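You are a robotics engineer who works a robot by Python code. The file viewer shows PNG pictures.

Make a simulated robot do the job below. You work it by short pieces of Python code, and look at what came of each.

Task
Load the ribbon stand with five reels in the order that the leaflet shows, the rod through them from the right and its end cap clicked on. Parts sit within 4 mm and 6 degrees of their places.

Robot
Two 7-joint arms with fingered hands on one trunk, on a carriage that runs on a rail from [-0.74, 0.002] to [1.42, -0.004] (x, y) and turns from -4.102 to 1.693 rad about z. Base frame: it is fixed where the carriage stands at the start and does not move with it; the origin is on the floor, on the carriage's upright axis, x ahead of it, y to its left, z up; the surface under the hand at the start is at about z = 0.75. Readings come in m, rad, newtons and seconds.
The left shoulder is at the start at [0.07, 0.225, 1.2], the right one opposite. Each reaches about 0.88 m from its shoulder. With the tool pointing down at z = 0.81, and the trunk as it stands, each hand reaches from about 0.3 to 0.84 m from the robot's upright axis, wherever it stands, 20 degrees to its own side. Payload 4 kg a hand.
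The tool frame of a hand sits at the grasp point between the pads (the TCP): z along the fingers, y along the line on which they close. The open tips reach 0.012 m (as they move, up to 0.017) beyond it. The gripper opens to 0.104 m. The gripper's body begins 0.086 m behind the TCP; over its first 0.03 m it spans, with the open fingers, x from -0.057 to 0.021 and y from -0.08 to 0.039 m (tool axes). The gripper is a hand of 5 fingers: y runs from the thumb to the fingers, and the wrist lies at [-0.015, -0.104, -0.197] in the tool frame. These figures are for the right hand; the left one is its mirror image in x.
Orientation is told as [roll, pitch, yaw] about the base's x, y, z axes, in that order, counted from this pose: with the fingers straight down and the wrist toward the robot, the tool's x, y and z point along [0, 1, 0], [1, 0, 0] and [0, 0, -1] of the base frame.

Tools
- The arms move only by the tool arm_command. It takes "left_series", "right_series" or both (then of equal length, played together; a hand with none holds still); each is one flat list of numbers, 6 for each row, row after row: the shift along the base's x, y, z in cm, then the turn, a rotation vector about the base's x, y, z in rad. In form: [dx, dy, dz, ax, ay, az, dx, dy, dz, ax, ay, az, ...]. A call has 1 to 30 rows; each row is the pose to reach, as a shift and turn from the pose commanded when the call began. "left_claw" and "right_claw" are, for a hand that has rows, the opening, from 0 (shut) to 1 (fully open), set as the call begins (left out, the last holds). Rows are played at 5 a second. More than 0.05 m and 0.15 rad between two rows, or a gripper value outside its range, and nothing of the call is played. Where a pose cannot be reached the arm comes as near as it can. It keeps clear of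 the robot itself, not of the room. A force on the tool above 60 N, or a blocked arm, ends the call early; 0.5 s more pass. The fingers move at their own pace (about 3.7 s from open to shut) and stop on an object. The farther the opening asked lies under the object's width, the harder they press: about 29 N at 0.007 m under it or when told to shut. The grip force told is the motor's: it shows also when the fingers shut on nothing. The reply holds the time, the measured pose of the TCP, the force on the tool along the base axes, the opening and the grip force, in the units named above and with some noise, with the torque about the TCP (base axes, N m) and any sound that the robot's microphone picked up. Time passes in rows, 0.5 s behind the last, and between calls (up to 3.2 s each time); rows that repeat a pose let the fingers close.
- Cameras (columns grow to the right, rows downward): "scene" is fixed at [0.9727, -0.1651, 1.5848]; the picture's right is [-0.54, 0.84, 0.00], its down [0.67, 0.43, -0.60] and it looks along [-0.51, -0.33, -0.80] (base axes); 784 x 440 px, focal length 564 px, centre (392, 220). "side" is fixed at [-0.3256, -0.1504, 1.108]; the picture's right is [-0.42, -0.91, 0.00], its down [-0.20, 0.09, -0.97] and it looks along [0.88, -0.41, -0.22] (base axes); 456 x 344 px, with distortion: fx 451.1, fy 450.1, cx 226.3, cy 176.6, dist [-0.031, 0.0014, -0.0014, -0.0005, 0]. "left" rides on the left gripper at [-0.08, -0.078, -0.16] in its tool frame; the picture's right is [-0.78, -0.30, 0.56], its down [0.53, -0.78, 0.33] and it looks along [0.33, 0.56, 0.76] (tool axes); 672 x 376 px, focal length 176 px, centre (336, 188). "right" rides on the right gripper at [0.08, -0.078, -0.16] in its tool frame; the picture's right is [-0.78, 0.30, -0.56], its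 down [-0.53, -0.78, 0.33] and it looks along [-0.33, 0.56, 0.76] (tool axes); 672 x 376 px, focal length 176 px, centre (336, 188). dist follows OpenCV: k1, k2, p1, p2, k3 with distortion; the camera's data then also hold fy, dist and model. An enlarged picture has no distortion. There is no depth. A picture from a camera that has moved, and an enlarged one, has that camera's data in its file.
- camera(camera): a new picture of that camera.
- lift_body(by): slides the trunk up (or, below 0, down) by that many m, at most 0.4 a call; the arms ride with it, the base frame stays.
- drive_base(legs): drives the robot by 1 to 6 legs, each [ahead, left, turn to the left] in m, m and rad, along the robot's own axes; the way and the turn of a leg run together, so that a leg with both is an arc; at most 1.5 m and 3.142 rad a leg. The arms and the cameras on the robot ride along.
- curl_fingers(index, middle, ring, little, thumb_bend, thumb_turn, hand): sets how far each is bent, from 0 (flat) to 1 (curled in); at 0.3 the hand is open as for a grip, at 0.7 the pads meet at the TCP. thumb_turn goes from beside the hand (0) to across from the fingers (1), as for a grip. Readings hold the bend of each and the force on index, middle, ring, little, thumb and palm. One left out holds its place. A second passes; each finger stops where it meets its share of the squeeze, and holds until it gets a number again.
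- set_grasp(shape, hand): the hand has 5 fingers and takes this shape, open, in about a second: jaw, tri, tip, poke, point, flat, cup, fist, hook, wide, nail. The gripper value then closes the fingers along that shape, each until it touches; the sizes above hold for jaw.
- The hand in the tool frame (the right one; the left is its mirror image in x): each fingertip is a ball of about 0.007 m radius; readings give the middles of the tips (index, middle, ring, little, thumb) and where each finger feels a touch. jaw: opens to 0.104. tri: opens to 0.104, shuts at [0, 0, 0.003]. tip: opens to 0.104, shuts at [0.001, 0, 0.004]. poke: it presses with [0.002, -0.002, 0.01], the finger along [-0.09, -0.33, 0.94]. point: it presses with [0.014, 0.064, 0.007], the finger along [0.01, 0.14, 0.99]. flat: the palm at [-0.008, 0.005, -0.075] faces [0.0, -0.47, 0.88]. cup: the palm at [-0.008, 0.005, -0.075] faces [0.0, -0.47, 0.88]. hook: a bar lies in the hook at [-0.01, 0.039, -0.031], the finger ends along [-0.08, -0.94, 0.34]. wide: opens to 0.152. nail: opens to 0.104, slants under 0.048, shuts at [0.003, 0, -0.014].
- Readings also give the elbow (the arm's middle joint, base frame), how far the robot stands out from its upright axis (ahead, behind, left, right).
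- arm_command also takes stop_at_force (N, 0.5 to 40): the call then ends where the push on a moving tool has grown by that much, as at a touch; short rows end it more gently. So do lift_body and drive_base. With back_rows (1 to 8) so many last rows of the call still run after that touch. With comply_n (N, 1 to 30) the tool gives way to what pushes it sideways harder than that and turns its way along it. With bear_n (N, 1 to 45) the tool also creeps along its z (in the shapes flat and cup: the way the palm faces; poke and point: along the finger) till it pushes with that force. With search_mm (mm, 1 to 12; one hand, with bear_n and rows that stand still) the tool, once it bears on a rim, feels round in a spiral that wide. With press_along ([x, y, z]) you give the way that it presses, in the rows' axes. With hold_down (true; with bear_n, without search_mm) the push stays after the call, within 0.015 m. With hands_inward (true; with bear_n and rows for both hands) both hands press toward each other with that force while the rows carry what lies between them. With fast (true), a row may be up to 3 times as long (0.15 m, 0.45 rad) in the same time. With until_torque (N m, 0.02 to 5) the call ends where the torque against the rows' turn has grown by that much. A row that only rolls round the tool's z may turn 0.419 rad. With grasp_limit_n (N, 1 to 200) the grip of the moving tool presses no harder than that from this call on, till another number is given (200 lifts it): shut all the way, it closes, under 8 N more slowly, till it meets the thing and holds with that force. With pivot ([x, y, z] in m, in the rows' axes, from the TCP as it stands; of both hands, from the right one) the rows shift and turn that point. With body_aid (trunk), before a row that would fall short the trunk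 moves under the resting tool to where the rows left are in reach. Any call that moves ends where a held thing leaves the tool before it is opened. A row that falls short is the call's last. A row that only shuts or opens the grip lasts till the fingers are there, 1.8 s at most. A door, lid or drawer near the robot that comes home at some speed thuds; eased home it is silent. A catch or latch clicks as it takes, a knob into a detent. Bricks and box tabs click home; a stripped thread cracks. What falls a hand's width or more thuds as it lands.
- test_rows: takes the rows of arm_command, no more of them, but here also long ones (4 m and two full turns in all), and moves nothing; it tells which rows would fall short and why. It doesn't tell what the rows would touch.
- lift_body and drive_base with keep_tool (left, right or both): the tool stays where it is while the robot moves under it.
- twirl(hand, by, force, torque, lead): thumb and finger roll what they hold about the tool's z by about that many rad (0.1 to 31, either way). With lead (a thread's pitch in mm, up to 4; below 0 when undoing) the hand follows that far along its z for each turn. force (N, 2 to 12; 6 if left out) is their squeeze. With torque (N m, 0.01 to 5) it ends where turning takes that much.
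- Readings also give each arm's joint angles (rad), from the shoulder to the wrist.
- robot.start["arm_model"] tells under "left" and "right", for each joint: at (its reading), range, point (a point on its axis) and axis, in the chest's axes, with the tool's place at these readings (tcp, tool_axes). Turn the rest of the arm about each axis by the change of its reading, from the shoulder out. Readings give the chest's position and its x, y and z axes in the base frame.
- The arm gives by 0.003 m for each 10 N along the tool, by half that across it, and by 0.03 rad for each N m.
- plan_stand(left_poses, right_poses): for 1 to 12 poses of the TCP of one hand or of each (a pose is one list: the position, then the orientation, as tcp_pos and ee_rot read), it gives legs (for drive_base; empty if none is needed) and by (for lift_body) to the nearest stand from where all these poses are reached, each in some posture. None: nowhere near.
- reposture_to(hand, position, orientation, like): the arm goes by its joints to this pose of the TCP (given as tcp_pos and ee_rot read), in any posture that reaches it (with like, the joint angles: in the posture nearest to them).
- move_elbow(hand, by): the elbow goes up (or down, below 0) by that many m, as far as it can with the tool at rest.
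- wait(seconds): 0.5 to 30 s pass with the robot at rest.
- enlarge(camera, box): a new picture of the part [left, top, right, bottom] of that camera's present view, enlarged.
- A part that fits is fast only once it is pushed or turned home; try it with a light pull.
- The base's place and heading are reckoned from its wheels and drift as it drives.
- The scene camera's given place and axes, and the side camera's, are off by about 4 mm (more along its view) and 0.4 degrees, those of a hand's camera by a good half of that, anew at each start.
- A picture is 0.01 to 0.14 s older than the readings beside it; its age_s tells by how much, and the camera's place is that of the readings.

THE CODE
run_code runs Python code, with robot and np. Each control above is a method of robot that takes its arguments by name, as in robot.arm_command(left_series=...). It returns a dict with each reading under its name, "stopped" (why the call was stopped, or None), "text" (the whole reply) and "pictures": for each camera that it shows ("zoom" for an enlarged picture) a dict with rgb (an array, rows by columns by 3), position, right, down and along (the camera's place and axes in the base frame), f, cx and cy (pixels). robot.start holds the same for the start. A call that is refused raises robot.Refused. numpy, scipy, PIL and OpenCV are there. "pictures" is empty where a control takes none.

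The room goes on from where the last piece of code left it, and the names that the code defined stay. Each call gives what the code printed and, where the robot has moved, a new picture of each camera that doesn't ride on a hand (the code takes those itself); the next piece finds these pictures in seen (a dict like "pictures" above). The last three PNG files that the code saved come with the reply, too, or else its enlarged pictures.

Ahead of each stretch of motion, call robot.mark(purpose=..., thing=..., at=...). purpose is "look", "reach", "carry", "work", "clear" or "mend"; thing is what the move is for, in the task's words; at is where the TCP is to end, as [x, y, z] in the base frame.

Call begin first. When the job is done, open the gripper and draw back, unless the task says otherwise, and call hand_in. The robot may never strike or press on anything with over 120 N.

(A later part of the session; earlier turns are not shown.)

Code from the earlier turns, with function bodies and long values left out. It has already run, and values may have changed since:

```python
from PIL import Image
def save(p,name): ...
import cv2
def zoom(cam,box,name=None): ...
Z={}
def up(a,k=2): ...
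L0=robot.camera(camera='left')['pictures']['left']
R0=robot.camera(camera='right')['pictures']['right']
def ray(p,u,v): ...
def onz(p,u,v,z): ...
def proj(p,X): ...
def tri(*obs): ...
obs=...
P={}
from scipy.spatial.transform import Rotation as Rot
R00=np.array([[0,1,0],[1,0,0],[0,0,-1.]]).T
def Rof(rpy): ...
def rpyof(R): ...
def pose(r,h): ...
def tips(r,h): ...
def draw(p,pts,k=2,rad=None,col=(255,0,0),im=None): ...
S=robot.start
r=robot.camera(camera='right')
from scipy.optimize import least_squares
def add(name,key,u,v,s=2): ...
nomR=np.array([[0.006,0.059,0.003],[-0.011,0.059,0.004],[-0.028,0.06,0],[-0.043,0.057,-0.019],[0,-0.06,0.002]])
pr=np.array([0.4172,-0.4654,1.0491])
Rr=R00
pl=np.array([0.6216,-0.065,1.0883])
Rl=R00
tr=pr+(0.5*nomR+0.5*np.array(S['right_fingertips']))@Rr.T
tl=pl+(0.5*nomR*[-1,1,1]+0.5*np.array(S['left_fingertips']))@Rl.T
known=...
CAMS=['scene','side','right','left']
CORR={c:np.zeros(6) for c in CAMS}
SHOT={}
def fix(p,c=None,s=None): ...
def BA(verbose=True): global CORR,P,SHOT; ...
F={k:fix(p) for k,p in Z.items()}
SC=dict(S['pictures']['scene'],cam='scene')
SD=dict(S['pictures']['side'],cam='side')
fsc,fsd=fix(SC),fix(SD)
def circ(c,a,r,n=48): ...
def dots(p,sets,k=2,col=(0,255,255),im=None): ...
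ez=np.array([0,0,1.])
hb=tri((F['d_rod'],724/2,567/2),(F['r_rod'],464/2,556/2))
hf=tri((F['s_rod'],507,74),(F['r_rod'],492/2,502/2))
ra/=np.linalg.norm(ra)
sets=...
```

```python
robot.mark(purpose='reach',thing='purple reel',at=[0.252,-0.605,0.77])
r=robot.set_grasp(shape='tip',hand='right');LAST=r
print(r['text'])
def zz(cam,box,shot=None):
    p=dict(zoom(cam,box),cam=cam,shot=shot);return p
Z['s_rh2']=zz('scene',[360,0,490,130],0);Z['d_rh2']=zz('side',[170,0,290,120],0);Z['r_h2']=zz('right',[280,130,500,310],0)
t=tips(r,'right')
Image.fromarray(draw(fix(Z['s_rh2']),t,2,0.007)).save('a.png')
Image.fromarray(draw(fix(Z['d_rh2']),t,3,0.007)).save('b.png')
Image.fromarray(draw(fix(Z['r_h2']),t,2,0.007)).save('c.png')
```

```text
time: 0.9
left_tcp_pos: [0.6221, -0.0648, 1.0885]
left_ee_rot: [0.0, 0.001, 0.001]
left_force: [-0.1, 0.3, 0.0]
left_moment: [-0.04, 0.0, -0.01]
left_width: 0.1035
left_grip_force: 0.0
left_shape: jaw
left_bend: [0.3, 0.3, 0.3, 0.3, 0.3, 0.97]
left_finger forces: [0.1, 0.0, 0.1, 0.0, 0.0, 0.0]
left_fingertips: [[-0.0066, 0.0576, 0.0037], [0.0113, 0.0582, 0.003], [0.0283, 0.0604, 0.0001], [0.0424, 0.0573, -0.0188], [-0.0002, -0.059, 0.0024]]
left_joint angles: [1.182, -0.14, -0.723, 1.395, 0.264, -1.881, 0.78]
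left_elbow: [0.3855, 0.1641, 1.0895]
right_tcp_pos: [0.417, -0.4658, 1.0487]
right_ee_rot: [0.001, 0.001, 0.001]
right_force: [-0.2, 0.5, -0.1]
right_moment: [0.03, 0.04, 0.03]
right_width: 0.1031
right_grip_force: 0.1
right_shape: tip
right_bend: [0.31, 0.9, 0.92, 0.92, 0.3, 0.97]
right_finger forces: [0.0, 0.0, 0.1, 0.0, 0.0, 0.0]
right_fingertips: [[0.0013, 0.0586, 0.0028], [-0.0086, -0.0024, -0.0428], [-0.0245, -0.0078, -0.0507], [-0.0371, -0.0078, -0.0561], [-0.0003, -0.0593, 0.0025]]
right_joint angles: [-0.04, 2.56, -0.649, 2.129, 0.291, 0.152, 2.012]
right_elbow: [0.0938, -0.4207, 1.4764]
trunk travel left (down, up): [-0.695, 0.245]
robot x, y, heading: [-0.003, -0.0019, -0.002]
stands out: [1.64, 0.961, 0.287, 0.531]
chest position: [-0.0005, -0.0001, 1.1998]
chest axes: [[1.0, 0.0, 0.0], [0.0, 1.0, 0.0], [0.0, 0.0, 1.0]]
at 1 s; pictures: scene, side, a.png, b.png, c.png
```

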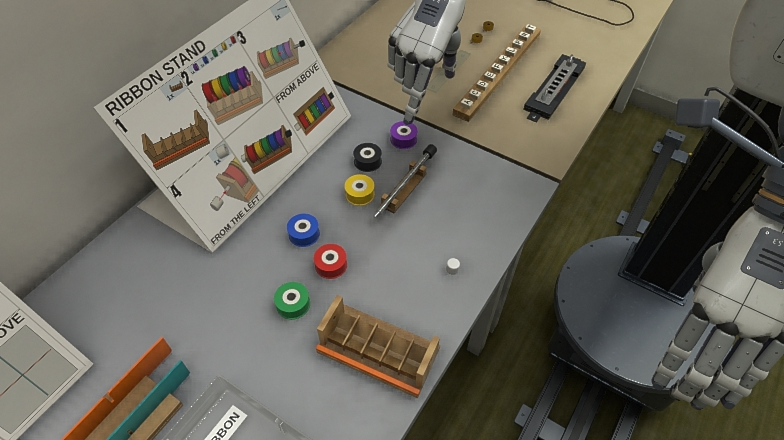

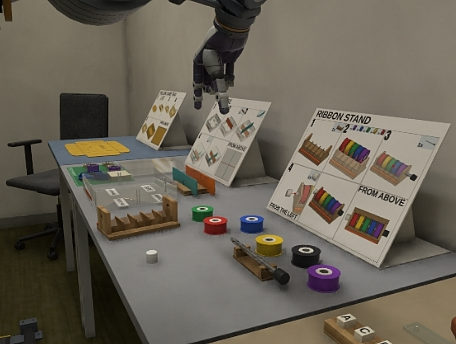

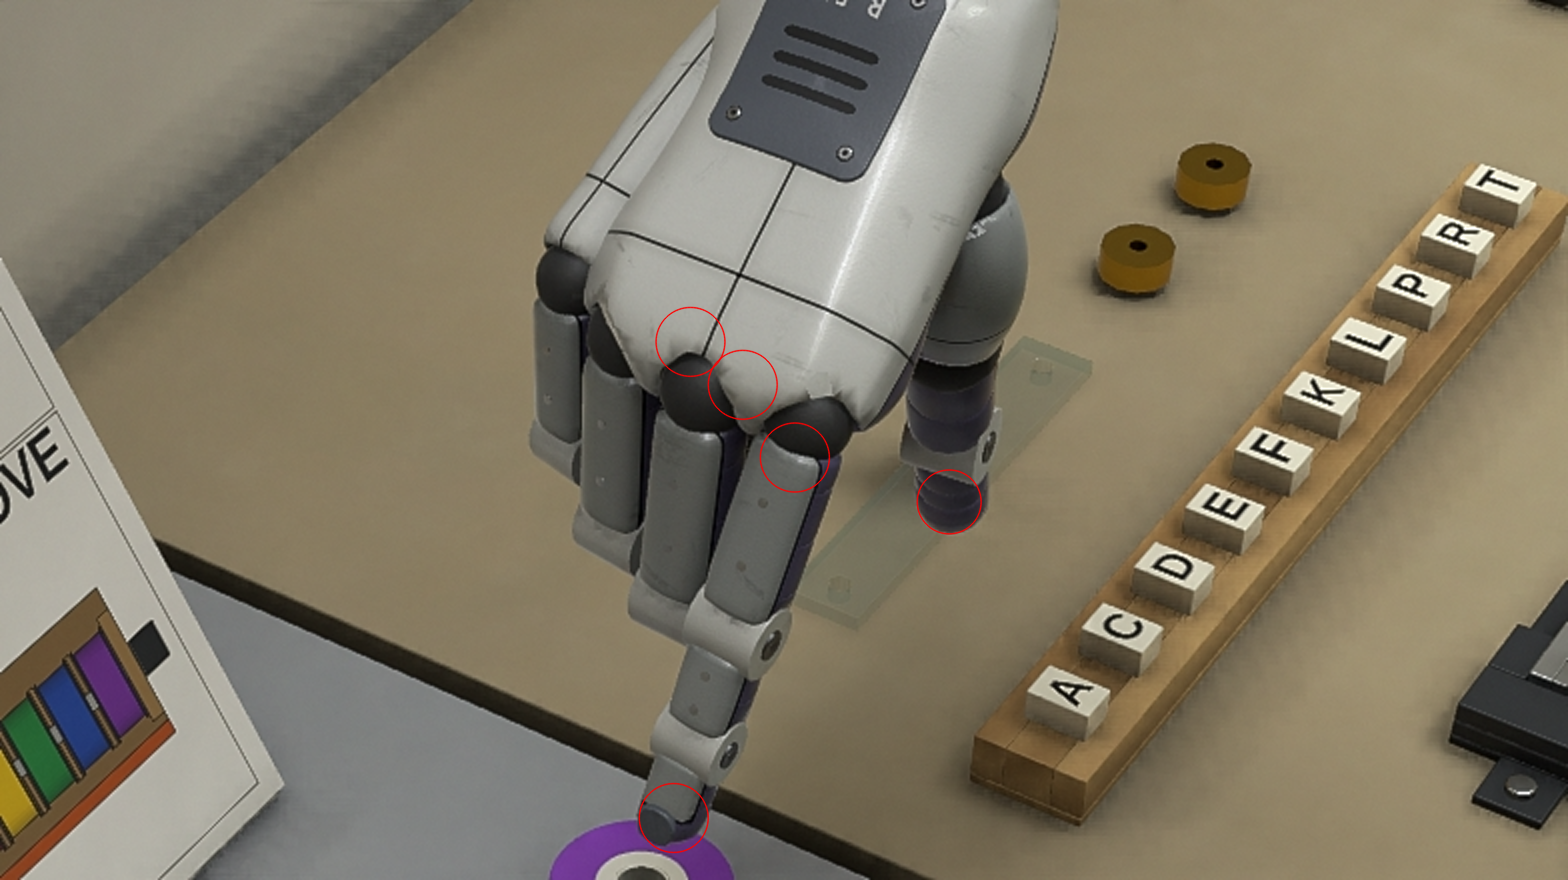

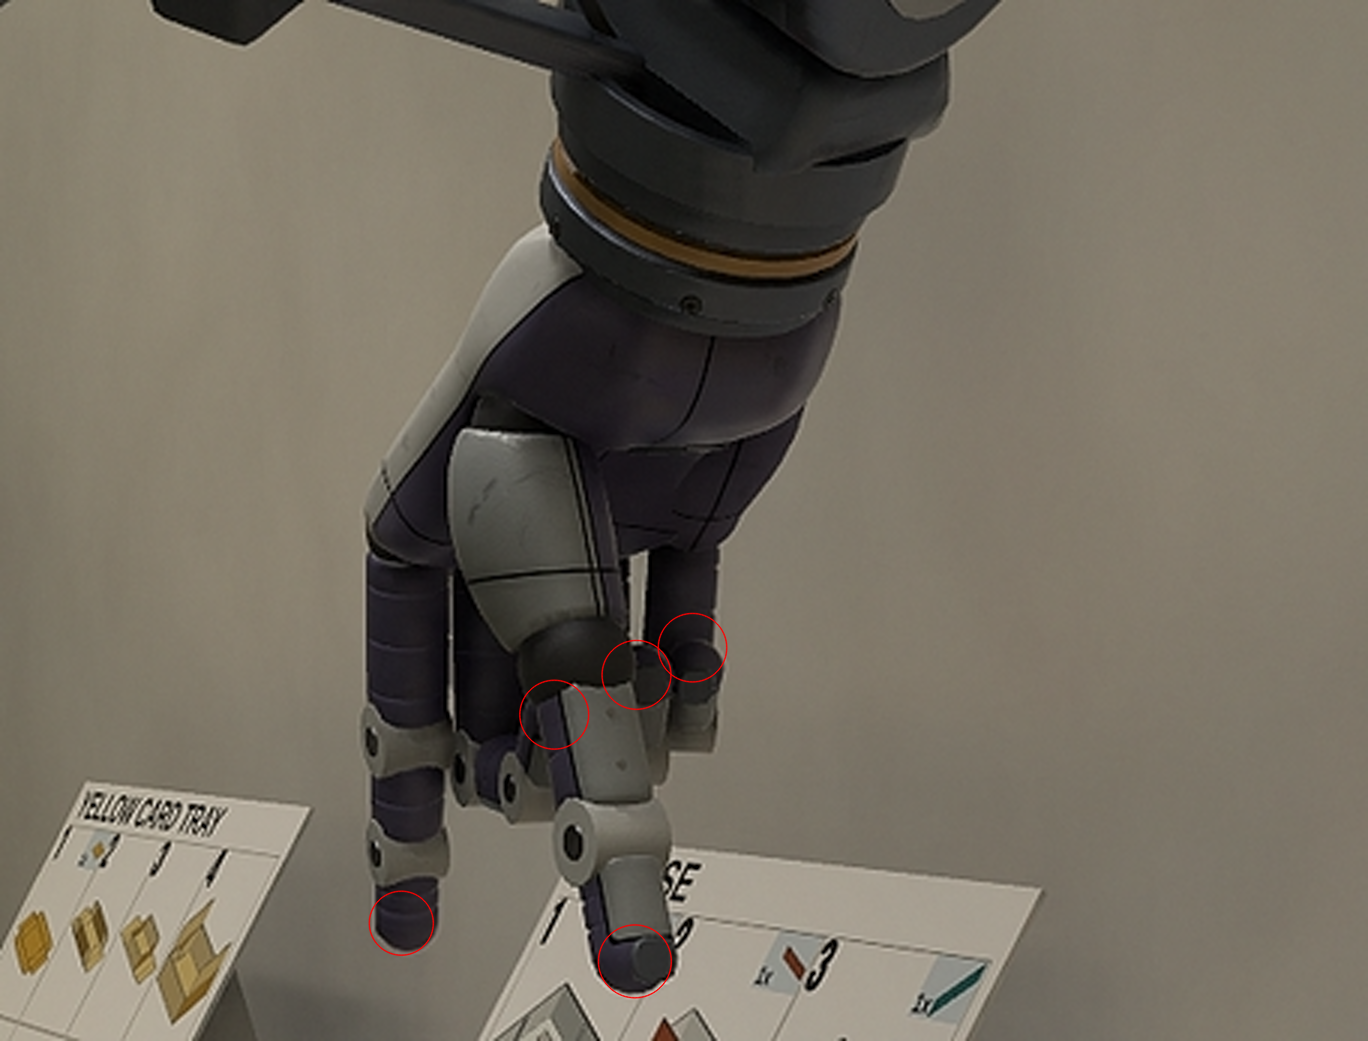

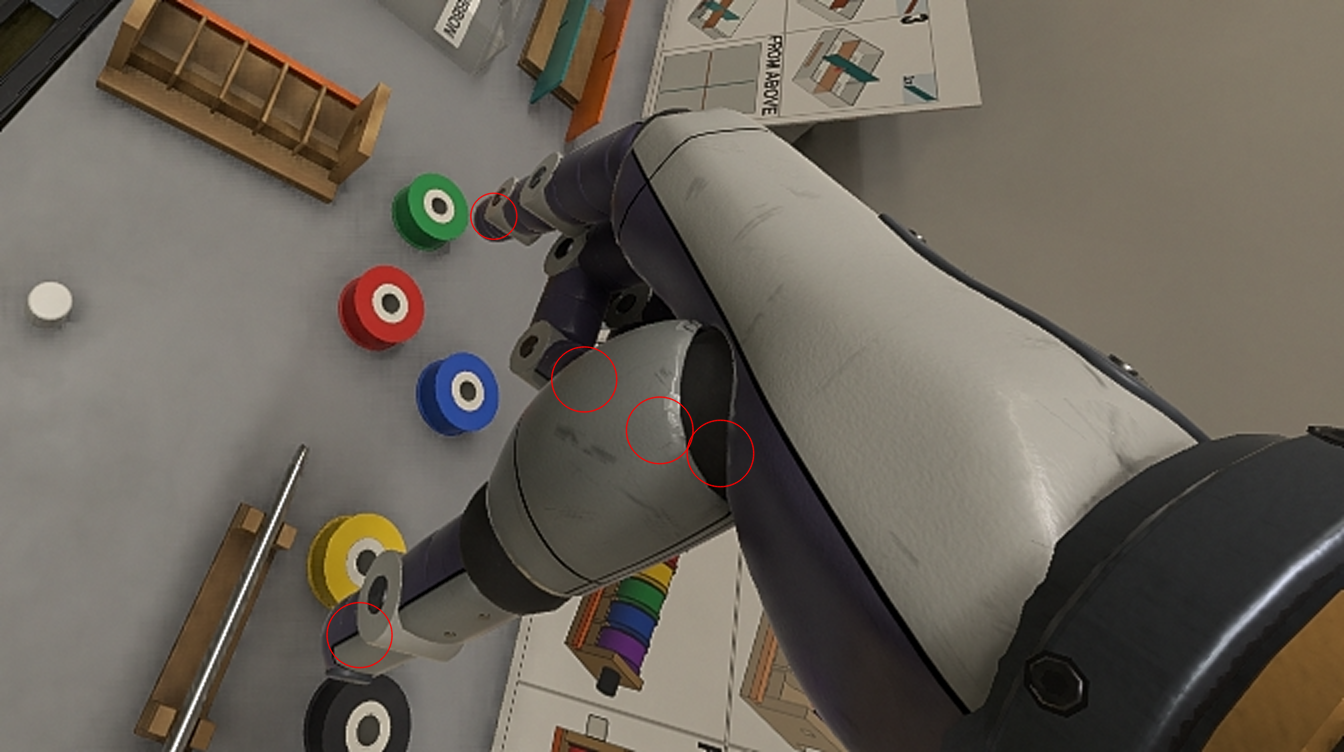

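```python
fs,fd,fr=fix(Z['s_rh2']),fix(Z['d_rh2']),fix(Z['r_h2'])
def tl_(X): return (X[0]-pr)@Rr, np.array(X[1])*1000
print('mPIP',tl_(tri((fd,460/3,770/3),(fr,565/2,250/2))))
print('mDIP',tl_(tri((fd,510/3,788/3),(fr,529/2,348/2))))
print('iPIP',tl_(tri((fd,371/3,742/3),(fr,540/2,177/2),(fs,771/2,645/2))))
print('iDIP',tl_(tri((fd,376/3,854/3),(fs,728/2,757/2))))
print('tMCP',tl_(tri((fd,577/3,660/3),(fr,530/2,545/2),(fs,957/2,355/2))))
print('tCMC',tl_(tri((fd,520/3,430/3),(fr,705/2,405/2))))
print('iMCP',tl_(tri((fd,405/3,530/3),(fs,808/2,415/2))))
print('lMCP',tl_(tri((fd,684/3,525/3),(fs,570/2,280/2))))
print('lPIP',tl_(tri((fd,676/3,715/3),(fs,565/2,447/2))))
def handcaps(w=0.104,hand='right',shape='tip'):
    k=(0.104-w)/0.104; zt=0.003+0.024*k*(1-k)
    yt=w/2+0.007
    iM=[0.011,0.022,-0.077];iP=[0.005,0.044-0.024*k,-0.036+0.008*k*(2-k)];iD=[0.002,0.053-0.040*k,-0.012+0.008*k*(2-k)*(1-.5*k)];iT=[0.001,yt,zt]
    tC=[0.006,-0.022,-0.092];tM=[0.004,-0.04+0.015*k,-0.052+0.003*k];tI=[0.002,-0.0536+0.036*k,-0.019+0.007*k*(2-k)];tT=[0,-yt,zt]
    C=[(iM,iP,.009,'i1'),(iP,iD,.008,'i2'),(iD,iT,.007,'i3'),(tC,tM,.015,'t1'),(tM,tI,.010,'t2'),(tI,tT,.008,'t3')]
    mM=[-0.011,0.026,-0.075]
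    if shape=='tip': mP=[-0.011,0.025,-0.029];mD=[-0.01,-0.002,-0.028];mT=[-0.0086,-0.0024,-0.0428]
    else: mP=[-0.011,iP[1]+.005,iP[2]+.003];mD=[-0.011,iD[1]+.003,iD[2]];mT=[-0.011,yt,zt]
    C+=[(mM,mP,.009,'m1'),(mP,mD,.0085,'m2'),(mD,mT,.0075,'m3')]
    C+=[([-0.030,0.022,-0.078],[-0.028,0.019,-0.035],.009,'r1'),([-0.028,0.019,-0.035],[-0.026,-0.006,-0.035],.0085,'r2'),([-0.026,-0.006,-0.035],[-0.0245,-0.0078,-0.0507],.0075,'r3')]
    C+=[([-0.048,0.010,-0.080],[-0.044,0.011,-0.043],.009,'l1'),([-0.044,0.011,-0.043],[-0.039,-0.008,-0.042],.008,'l2'),([-0.039,-0.008,-0.042],[-0.037,-0.0078,-0.056],.007,'l3')]
    for x,y in [(0.008,0.02),(-0.011,0.024),(-0.028,0.02),(-0.044,0.008)]:
        C.append(([x,y,-0.083],[-0.015+(x+0.015)*0.75,-0.04,-0.115],.014,'palm'))
    C.append(([-0.015,-0.06,-0.138],[-0.015,-0.104,-0.197],.038,'wrist'))
    C.append(([-0.015,-0.104,-0.197],[-0.015,-0.104,-0.198],.05,'wrist2'))
    C.append(([0.084,-0.085,-0.17],[0.085,-0.086,-0.171],.022,'cam'))
    C.append(([0.084,-0.085,-0.178],[0.0,-0.08,-0.165],.008,'stalk'))
    pts=[];rad=[];nm=[]
    for a,b,r_,n in C:
        a=np.array(a);b=np.array(b);m=max(2,int(np.linalg.norm(b-a)/(0.4*r_))+1)
        for s in np.linspace(0,1,m): pts.append(a+(b-a)*s);rad.append(r_);nm.append(n)
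    pts=np.array(pts)
    if hand=='left': pts=pts*[-1,1,1]
    return pts,np.array(rad),np.array(nm)
def drawhand(p,pos,R,k,**kw):
    pts,rad,nm=handcaps(**kw);im=up(p['rgb'],k).copy()
    for X,r_ in list(zip(pos+pts@R.T,rad))[::2]: draw(p,X,k,r_,im=im)
    return im
Z['d_rh3']=zz('side',[130,0,310,130],0)
Image.fromarray(drawhand(fs,pr,Rr,1)).save('a.png');Image.fromarray(drawhand(fix(Z['d_rh3']),pr,Rr,2)).save('b.png');Image.fromarray(drawhand(fsc,pl,Rl,2,hand='left',shape='tri')).save('c.png')
```

```text
mPIP (array([-0.004 ,  0.0347, -0.0303]), array([0.2932, 0.2932]))
mDIP (array([-0.0031,  0.0059, -0.0276]), array([0.206, 0.206]))
iPIP (array([ 0.0129,  0.0435, -0.0363]), array([0.3586, 0.3908, 0.2211]))
iDIP (array([ 0.0092,  0.0517, -0.012 ]), array([0.1203, 0.1203]))
tMCP (array([ 0.0043, -0.0423, -0.0518]), array([1.8461, 1.7542, 3.4328]))
tCMC (array([ 0.0112, -0.0299, -0.0954]), array([1.6791, 1.6791]))
iMCP (array([ 0.0102,  0.0284, -0.0795]), array([0.5194, 0.5194]))
lMCP (array([-0.0491,  0.0192, -0.0811]), array([0.6302, 0.6302]))
lPIP (array([-0.0487,  0.0211, -0.0424]), array([1.1387, 1.1387]))
at 1 s; pictures: a.png, b.png, c.png
```

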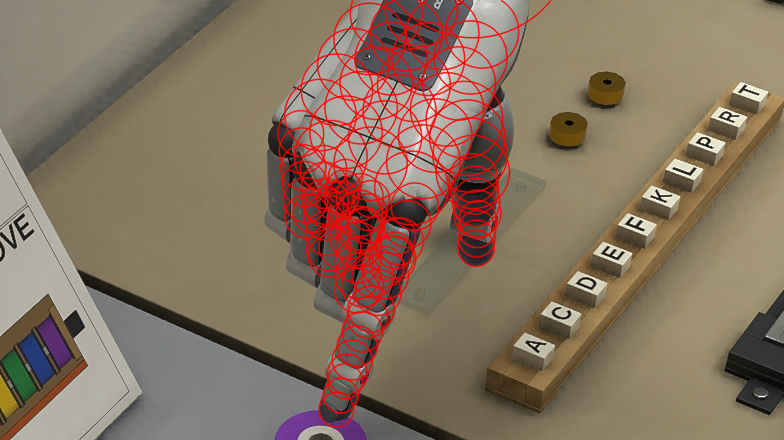

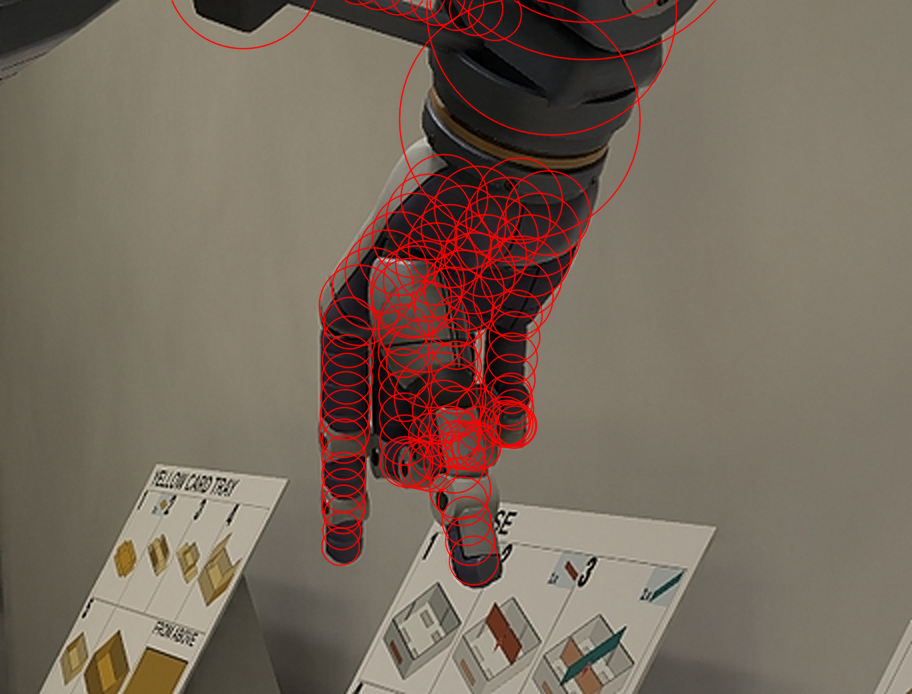

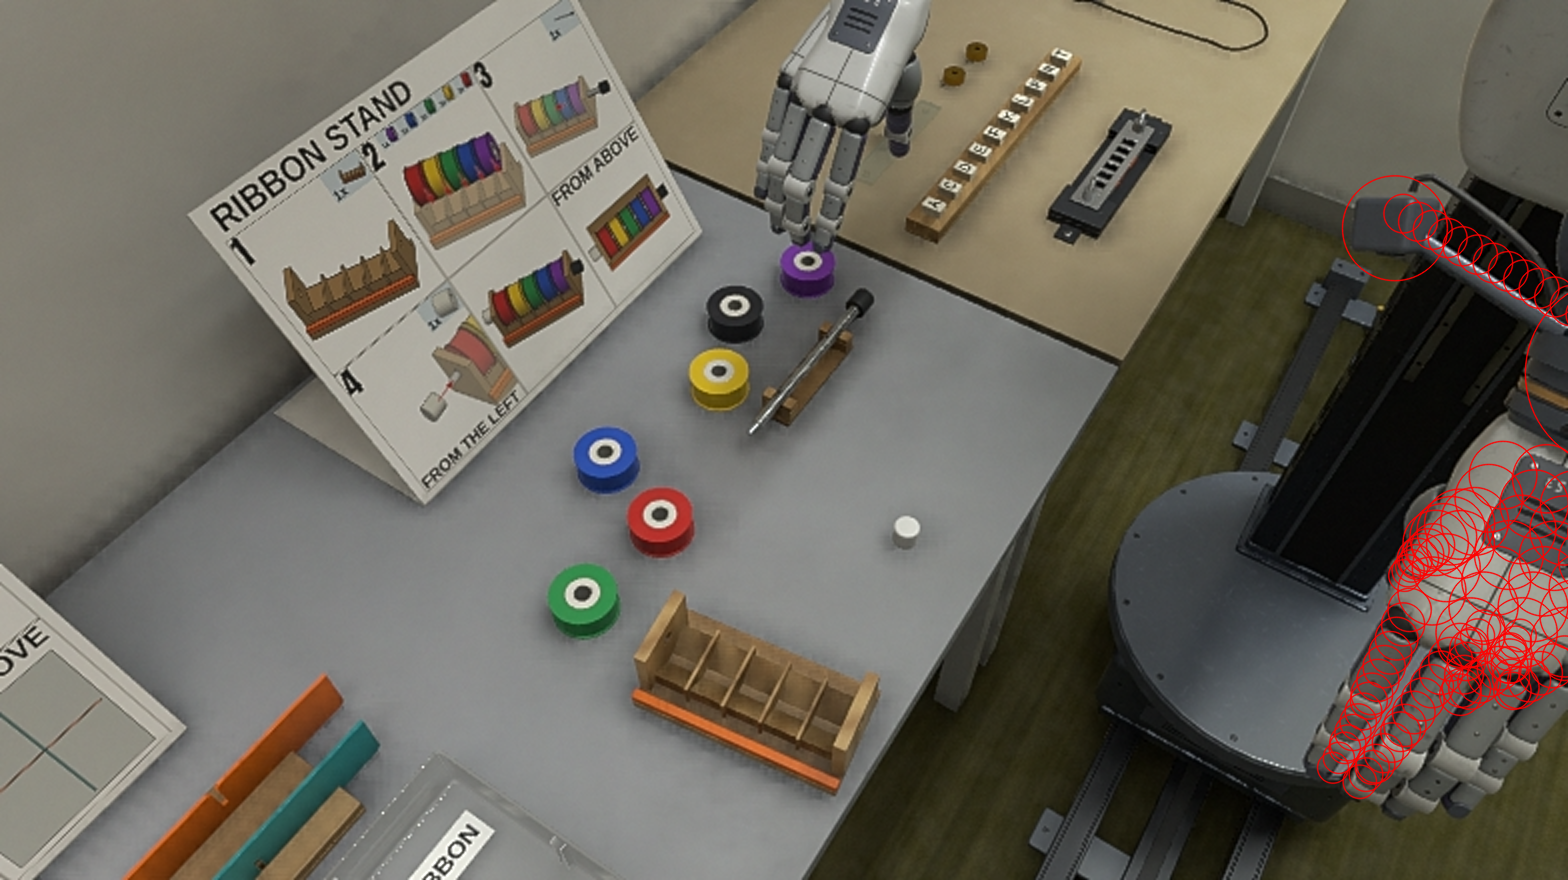

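```python
def handcaps(w=0.104,hand='right',shape='tip'):
    k=(0.104-w)/0.104; zt=ZT(w)
    yt=w/2+0.007
    iM=[0.010,0.028,-0.079];iP=[0.005,0.044-0.020*k,-0.036+0.004*k*(2-k)];iD=[0.002,0.052-0.037*k,zt-0.015];iT=[0.001,yt,zt]
    tC=[0.010,-0.030,-0.095];tM=[0.004,-0.042+0.017*k,-0.052+0.003*k];tI=[0.002,-0.0536+0.036*k,zt-0.022];tT=[0,-yt,zt]
    C=[(iM,iP,.009,'i1'),(iP,iD,.008,'i2'),(iD,iT,.007,'i3'),(tC,tM,.014,'t1'),(tM,tI,.009,'t2'),(tI,tT,.0075,'t3')]
    mM=[-0.011,0.032,-0.076]
    if shape=='tip': mP=[-0.011,0.0347,-0.0303];mD=[-0.01,0.006,-0.0276];mT=[-0.0086,-0.0024,-0.0428]
    else: mP=[-0.011,iP[1]+.005,iP[2]+.003];mD=[-0.011,iD[1]+.003,iD[2]];mT=[-0.011,yt,zt]
    C+=[(mM,mP,.009,'m1'),(mP,mD,.008,'m2'),(mD,mT,.007,'m3')]
    C+=[([-0.030,0.028,-0.078],[-0.030,0.029,-0.035],.009,'r1'),([-0.030,0.029,-0.035],[-0.027,0.002,-0.035],.008,'r2'),([-0.027,0.002,-0.035],[-0.0245,-0.0078,-0.0507],.007,'r3')]
    C+=[([-0.049,0.019,-0.081],[-0.048,0.021,-0.043],.0085,'l1'),([-0.048,0.021,-0.043],[-0.042,0.0,-0.042],.008,'l2'),([-0.042,0.0,-0.042],[-0.037,-0.0078,-0.056],.007,'l3')]
    for x,y in [(0.008,0.024),(-0.011,0.027),(-0.028,0.024),(-0.044,0.014)]:
        C.append(([x,y,-0.083],[-0.015+(x+0.015)*0.75,-0.04,-0.115],.014,'palm'))
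    C.append(([-0.015,-0.06,-0.138],[-0.015,-0.104,-0.197],.036,'wrist'))
    C.append(([-0.015,-0.104,-0.197],[-0.015,-0.104,-0.198],.05,'wrist2'))
    C.append(([0.084,-0.085,-0.17],[0.085,-0.086,-0.171],.022,'cam'))
    C.append(([0.084,-0.085,-0.178],[0.0,-0.08,-0.165],.008,'stalk'))
    pts=[];rad=[];nm=[]
    for a,b,r_,n in C:
        a=np.array(a);b=np.array(b);m=max(2,int(np.linalg.norm(b-a)/(0.4*r_))+1)
        for s in np.linspace(0,1,m): pts.append(a+(b-a)*s);rad.append(r_);nm.append(n)
    pts=np.array(pts)
    if hand=='left': pts=pts*[-1,1,1]
    return pts,np.array(rad),np.array(nm)
def ZT(w):
    k=(0.104-w)/0.104; return 0.003+0.001*k+0.02*k*(1-k)
def setstand():
    global SO,SU,SV,SM
    Lc=np.mean([P[k] for k in('Lob','Lib','Lif','Lof')],0);Rc=np.mean([P[k] for k in('Rob','Rib','Rif','Rof')],0)
    SU=Rc-Lc;SU[2]=0;SU/=np.linalg.norm(SU);SV=np.cross(SU,ez);SO=(Lc+Rc)/2;SO[2]=(P['Lhole'][2]+P['Rhole'][2])/2
    SM=np.array([SV,SU,ez]).T
setstand();print(SO,SU,SV)
for k in P:
    if k[0] in 'LRd': print(k,(P[k]-SO)@SM*1000)
def sbox(X,c,h,M=np.eye(3)):
    q=np.abs((X-c)@M)-h;return np.linalg.norm(np.maximum(q,0),axis=1)+np.minimum(q.max(1),0)
def scyl(X,c,a,r,h):
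    d=X-c;z=d@a;q=np.stack([np.linalg.norm(d-np.outer(z,a),axis=1)-r,np.abs(z)-h],1);return np.linalg.norm(np.maximum(q,0),axis=1)+np.minimum(q.max(1),0)
ex=np.array([1.,0,0]);ey=np.array([0,1.,0])
REEL={k:(P[k]-[0,0,.013],ez) for k in ['green','red','blue','yellow','black','purple']}
SLOT=dict(red=-2,yellow=-1,green=0,blue=1,purple=2)
CAP=[P['cap']-[0,0,.0095],ez];ROD=[np.array([0.273,-0.5325,0.773]),ex]
lu=np.array([0,-0.146,0.265]);lu/=np.linalg.norm(lu);LM=np.array([ex,np.cross(lu,ex),lu]).T
def world(X,skip=()):
    D={}
    D['table']=sbox(X,np.array([0.5,-0.62,0.73]),[1.5,0.331,0.02])
    for k,(c,a) in REEL.items(): D[k]=scyl(X,c,a,.0275,.013)
    D['cap']=scyl(X,CAP[0],CAP[1],.011,.0095)
    D['rod']=np.minimum(scyl(X,ROD[0],ROD[1],.011,.011),scyl(X,ROD[0]+ROD[1]*.103,ROD[1],.005,.092))
    D['holder']=np.min([sbox(X,np.array([0.374,-0.5325,.752]),[.062,.019,.002])]+[sbox(X,np.array([x,-0.5325,.762]),[.006,.018,.012]) for x in(.322,.427)],0)
    D['Lwall']=sbox(X,SO-SU*.0813+ez*(-.0075),[.032,.005,.025],SM);D['Rwall']=sbox(X,SO+SU*.0813+ez*(-.0075),[.032,.005,.025],SM)
    D['div']=np.min([sbox(X,SO+SU*.031*i+ez*(-.02),[.028,.0015,.0095],SM) for i in(-1.5,-.5,.5,1.5)],0)
    D['base']=sbox(X,SO-ez*.035,[.046,.087,.009],SM)
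    D['leaf']=sbox(X,np.array([0.464,-0.738,0.752])+lu*.151,[.212,.002,.151],LM)
    D['letters']=sbox(X,np.array([-0.05,-0.537,.76]),[.19,.02,.016])
    D['box']=sbox(X,np.array([1.0,-0.436,.78]),[.15,.115,.035])
    return {k:v for k,v in D.items() if k not in skip}
def clear(pos,R,w,hand='right',shape='tip',skip=(),n=3):
    pts,rad,nm=handcaps(w,hand,shape);D=world(pos+pts@R.T,skip);o=[]
    for k,d in D.items():
        d=d-rad
        if k=='table': d=d+np.isin(nm,['i3','t3'])*0.01
        i=d.argmin();o.append((round(float(d[i])*1000,1),k,str(nm[i])))
    return sorted(o)[:n]
def Rg(yaw,tilt,roll=0):
    # yaw of the closing line (deg), tilt about it (+: tool +x goes up), roll about the horizontal normal (+: thumb side up)
    return Rot.from_euler('z',yaw,degrees=True).as_matrix()@Rot.from_euler('y',roll,degrees=True).as_matrix()@Rot.from_euler('x',tilt,degrees=True).as_matrix()@R00
print(Rg(0,45))
SY=np.degrees(np.arctan2(SV[1],SV[0]));print(SY)
G=np.array([0.0005,0,ZT(.051)])
for k,tilts in [('purple',(-45,45)),('blue',(45,-45)),('green',(45,-45)),('yellow',(45,)),('red',(45,))]:
  for tilt in tilts:
    print(k,tilt)
    for yaw in (range(-135,1,15) if tilt>0 else range(-60,76,15)):
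        R=Rg(yaw,tilt);print('  ',yaw,clear(REEL[k][0]-R@G,R,0.072,skip=(k,)))
R=Rg(0,45);print('own',clear(REEL['red'][0]-R@G,R,0.072,skip=('table',)))
```

```text
[ 0.6715 -0.3905  0.794 ] [-0.133   0.9911  0.    ] [ 0.9911  0.133  -0.    ]
Lob [-31.8548 -85.7048  17.5982]
Lib [-31.961  -76.3296  17.6589]
Lif [ 31.9456 -76.4543  17.6536]
Lof [ 31.8701 -86.1529  17.6423]
Rib [-31.9225  76.6056  17.5147]
Rob [-31.9359  85.94    17.5302]
Rof [31.997  85.7443 17.6843]
Rif [31.8614 76.3517 17.6862]
Lhole [  0.1006 -76.1904   0.1284]
Rhole [-0.1993 86.2561 -0.1284]
d1b [-27.4762 -46.533  -10.3968]
d1f [ 27.3874 -46.3731 -10.8159]
d2b [-27.4702 -15.5864 -10.636 ]
d2f [ 27.3927 -15.4403 -10.8166]
d3b [-27.5542  15.5434 -10.7563]
d3f [ 27.2939  15.5751 -10.7199]
d4b [-27.7     46.6036 -10.7886]
d4f [ 27.399   46.5834 -10.8319]
[[ 0.      1.      0.    ]
 [ 0.7071  0.      0.7071]
 [ 0.7071  0.     -0.7071]]
7.6435790004359045
purple -45
   -60 [(8.9, 'rod', 't2'), (14.1, 'black', 'i1'), (15.3, 'table', 'i2')]
   -45 [(8.8, 'rod', 't1'), (15.3, 'table', 'i2'), (15.9, 'black', 'i2')]
   -30 [(15.3, 'rod', 't1'), (15.3, 'table', 'i2'), (18.4, 'black', 'i2')]
   -15 [(15.3, 'table', 'i2'), (18.9, 'black', 'i3'), (26.4, 'rod', 't1')]
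   0 [(15.3, 'table', 'i2'), (18.0, 'rod', 'i1'), (22.4, 'black', 'i3')]
   15 [(13.2, 'rod', 'i1'), (15.3, 'table', 'i2'), (30.0, 'black', 'i3')]
   30 [(9.9, 'rod', 'i1'), (15.3, 'table', 'i2'), (32.9, 'holder', 'i3')]
   45 [(9.3, 'rod', 'i1'), (15.3, 'table', 'i2'), (31.7, 'holder', 'i3')]
   60 [(11.3, 'rod', 'i2'), (15.3, 'table', 'i2'), (36.2, 'holder', 'i3')]
   75 [(13.6, 'rod', 'i3'), (15.3, 'table', 'i2'), (44.8, 'holder', 'i3')]
purple 45
   -135 [(6.7, 'table', 'l1'), (11.9, 'rod', 't2'), (24.7, 'letters', 'l1')]
   -120 [(6.7, 'table', 'l1'), (9.3, 'rod', 't2'), (18.4, 'letters', 'palm')]
   -105 [(6.7, 'table', 'l1'), (11.9, 'rod', 't3'), (23.5, 'letters', 'palm')]
   -90 [(6.7, 'table', 'l1'), (15.3, 'rod', 't3'), (32.7, 'letters', 'palm')]
   -75 [(6.7, 'table', 'l1'), (23.3, 'rod', 't3'), (46.2, 'letters', 'wrist')]
   -60 [(6.7, 'table', 'l1'), (33.9, 'rod', 't3'), (37.3, 'black', 'i3')]
   -45 [(6.7, 'table', 'l1'), (27.8, 'black', 'i3'), (45.0, 'rod', 't3')]
   -30 [(6.7, 'table', 'l1'), (21.0, 'black', 'i3'), (51.0, 'leaf', 'l1')]
   -15 [(6.7, 'table', 'l1'), (18.8, 'black', 'i3'), (37.9, 'leaf', 'l1')]
   0 [(6.7, 'table', 'l1'), (18.8, 'black', 'i2'), (37.0, 'leaf', 'palm')]
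blue 45
   -135 [(4.5, 'red', 't2'), (6.8, 'table', 'l1'), (23.1, 'yellow', 'l1')]
   -120 [(4.7, 'red', 't2'), (6.8, 'table', 'l1'), (9.7, 'yellow', 'l1')]
   -105 [(6.8, 'table', 'l1'), (7.0, 'red', 't3'), (10.6, 'yellow', 'palm')]
   -90 [(6.8, 'table', 'l1'), (11.6, 'red', 't3'), (18.4, 'yellow', 'palm')]
   -75 [(6.8, 'table', 'l1'), (20.2, 'red', 't3'), (28.2, 'yellow', 'palm')]
   -60 [(6.8, 'table', 'l1'), (30.8, 'red', 't3'), (41.4, 'yellow', 'palm')]
   -45 [(6.8, 'table', 'l1'), (32.0, 'leaf', 'l1'), (42.0, 'red', 't3')]
   -30 [(6.8, 'table', 'l1'), (21.7, 'leaf', 'l1'), (53.0, 'red', 't3')]
   -15 [(5.4, 'leaf', 'wrist2'), (6.8, 'table', 'l1'), (58.2, 'yellow', 't2')]
   0 [(-22.9, 'leaf', 'wrist2'), (6.8, 'table', 'l1'), (47.7, 'red', 'i3')]
blue -45
   -60 [(-2.6, 'Lwall', 'cam'), (7.4, 'red', 't2'), (15.4, 'table', 'i2')]
   -45 [(13.0, 'red', 't1'), (15.4, 'table', 'i2'), (22.3, 'Lwall', 'cam')]
   -30 [(15.4, 'table', 'i2'), (17.0, 'red', 't1'), (50.1, 'green', 'palm')]
   -15 [(15.4, 'table', 'i2'), (22.9, 'red', 'i1'), (54.7, 'green', 'i1')]
   0 [(14.7, 'red', 'i1'), (15.4, 'table', 'i2'), (55.0, 'yellow', 't2')]
   15 [(8.7, 'red', 'i1'), (15.4, 'table', 'i2'), (49.0, 'holder', 'cam')]
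   30 [(6.0, 'red', 'i2'), (15.4, 'table', 'i2'), (34.5, 'rod', 'cam')]
   45 [(5.3, 'red', 'i2'), (15.4, 'table', 'i2'), (35.4, 'rod', 'cam')]
   60 [(7.2, 'red', 'i2'), (15.4, 'table', 'i2'), (32.2, 'black', 'cam')]
   75 [(7.5, 'red', 'i3'), (15.4, 'table', 'i2'), (32.4, 'black', 'cam')]
green 45
   -135 [(1.0, 'red', 'r1'), (5.7, 'Lwall', 't1'), (6.7, 'table', 'l1')]
   -120 [(-12.3, 'red', 'l1'), (6.7, 'table', 'l1'), (8.1, 'Lwall', 't1')]
   -105 [(-14.6, 'red', 'l1'), (6.7, 'table', 'l1'), (14.7, 'Lwall', 't1')]
   -90 [(-6.5, 'red', 'l3'), (6.7, 'table', 'l1'), (24.4, 'Lwall', 't2')]
   -75 [(-1.1, 'red', 'l3'), (6.7, 'table', 'l1'), (14.3, 'blue', 'l1')]
   -60 [(6.7, 'table', 'l1'), (13.2, 'red', 'l3'), (15.2, 'blue', 'palm')]
   -45 [(6.7, 'table', 'l1'), (18.2, 'red', 't2'), (21.9, 'blue', 'palm')]
   -30 [(6.7, 'table', 'l1'), (15.5, 'red', 't2'), (31.0, 'blue', 'palm')]
   -15 [(6.7, 'table', 'l1'), (16.0, 'red', 't2'), (44.3, 'blue', 'palm')]
   0 [(6.7, 'table', 'l1'), (18.6, 'red', 't3'), (41.5, 'leaf', 'wrist2')]
green -45
   -60 [(9.5, 'Lwall', 't1'), (15.3, 'table', 'i2'), (23.6, 'base', 't2')]
   -45 [(-0.2, 'Lwall', 't1'), (15.3, 'table', 'i2'), (24.8, 'base', 't2')]
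   -30 [(-4.9, 'Lwall', 't1'), (15.3, 'table', 'i2'), (22.0, 'Rwall', 'cam')]
   -15 [(-5.4, 'Lwall', 't1'), (15.3, 'table', 'i2'), (17.5, 'Rwall', 'cam')]
   0 [(-2.0, 'Lwall', 't1'), (15.3, 'table', 'i2'), (18.1, 'red', 't2')]
   15 [(-1.9, 'Lwall', 'palm'), (14.1, 'red', 't2'), (15.3, 'table', 'i2')]
   30 [(-2.4, 'Lwall', 'palm'), (13.8, 'red', 't2'), (15.3, 'table', 'i2')]
   45 [(0.0, 'Lwall', 'i1'), (14.8, 'red', 't1'), (15.3, 'table', 'i2')]
   60 [(10.8, 'Lwall', 'i1'), (15.3, 'table', 'i2'), (16.5, 'red', 't1')]
   75 [(15.3, 'table', 'i2'), (20.4, 'Lwall', 'i1'), (22.8, 'red', 't1')]
yellow 45
   -135 [(0.1, 'rod', 'l3'), (3.8, 'holder', 't2'), (6.8, 'table', 'l1')]
   -120 [(-2.5, 'holder', 't3'), (3.6, 'black', 'm1'), (6.8, 'table', 'l1')]
   -105 [(-8.3, 'black', 'r1'), (-4.5, 'holder', 't3'), (6.8, 'table', 'l1')]
   -90 [(-19.3, 'black', 'l1'), (-3.9, 'holder', 't3'), (6.8, 'table', 'l1')]
   -75 [(-19.3, 'black', 'l1'), (2.9, 'holder', 't3'), (6.8, 'table', 'l1')]
   -60 [(-13.5, 'black', 'l2'), (5.5, 'holder', 't3'), (6.8, 'table', 'l1')]
   -45 [(-5.8, 'black', 'l3'), (6.8, 'table', 'l1'), (11.1, 'holder', 't3')]
   -30 [(6.8, 'table', 'l1'), (9.6, 'black', 'l3'), (19.3, 'holder', 't3')]
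   -15 [(6.8, 'table', 'l1'), (9.3, 'black', 't2'), (29.2, 'holder', 't3')]
   0 [(4.4, 'leaf', 'wrist2'), (5.7, 'black', 't2'), (6.8, 'table', 'l1')]
red 45
   -135 [(6.7, 'table', 'l1'), (15.8, 'blue', 'i3'), (34.1, 'base', 't3')]
   -120 [(6.7, 'table', 'l1'), (9.1, 'blue', 'i3'), (20.3, 'rod', 'l1')]
   -105 [(6.7, 'table', 'l1'), (7.4, 'blue', 'i3'), (12.5, 'rod', 'palm')]
   -90 [(6.7, 'table', 'l1'), (7.3, 'blue', 'i2'), (18.5, 'rod', 'palm')]
   -75 [(2.9, 'blue', 'm1'), (6.7, 'table', 'l1'), (28.8, 'rod', 'palm')]
   -60 [(-8.0, 'blue', 'r1'), (6.7, 'table', 'l1'), (34.7, 'yellow', 'palm')]
   -45 [(-18.5, 'blue', 'l1'), (6.7, 'table', 'l1'), (35.6, 'green', 'i3')]
   -30 [(-19.4, 'blue', 'l1'), (6.7, 'table', 'l1'), (26.4, 'green', 'i3')]
   -15 [(-15.5, 'blue', 'l2'), (6.7, 'table', 'l1'), (20.3, 'green', 'i3')]
   0 [(-7.8, 'blue', 'l3'), (6.7, 'table', 'l1'), (19.0, 'green', 'i3')]
own [(-7.8, 'blue', 'l3'), (-0.1, 'red', 'm2'), (19.0, 'green', 'i3')]
at 1 s; pictures: none, as the robot has not moved
```

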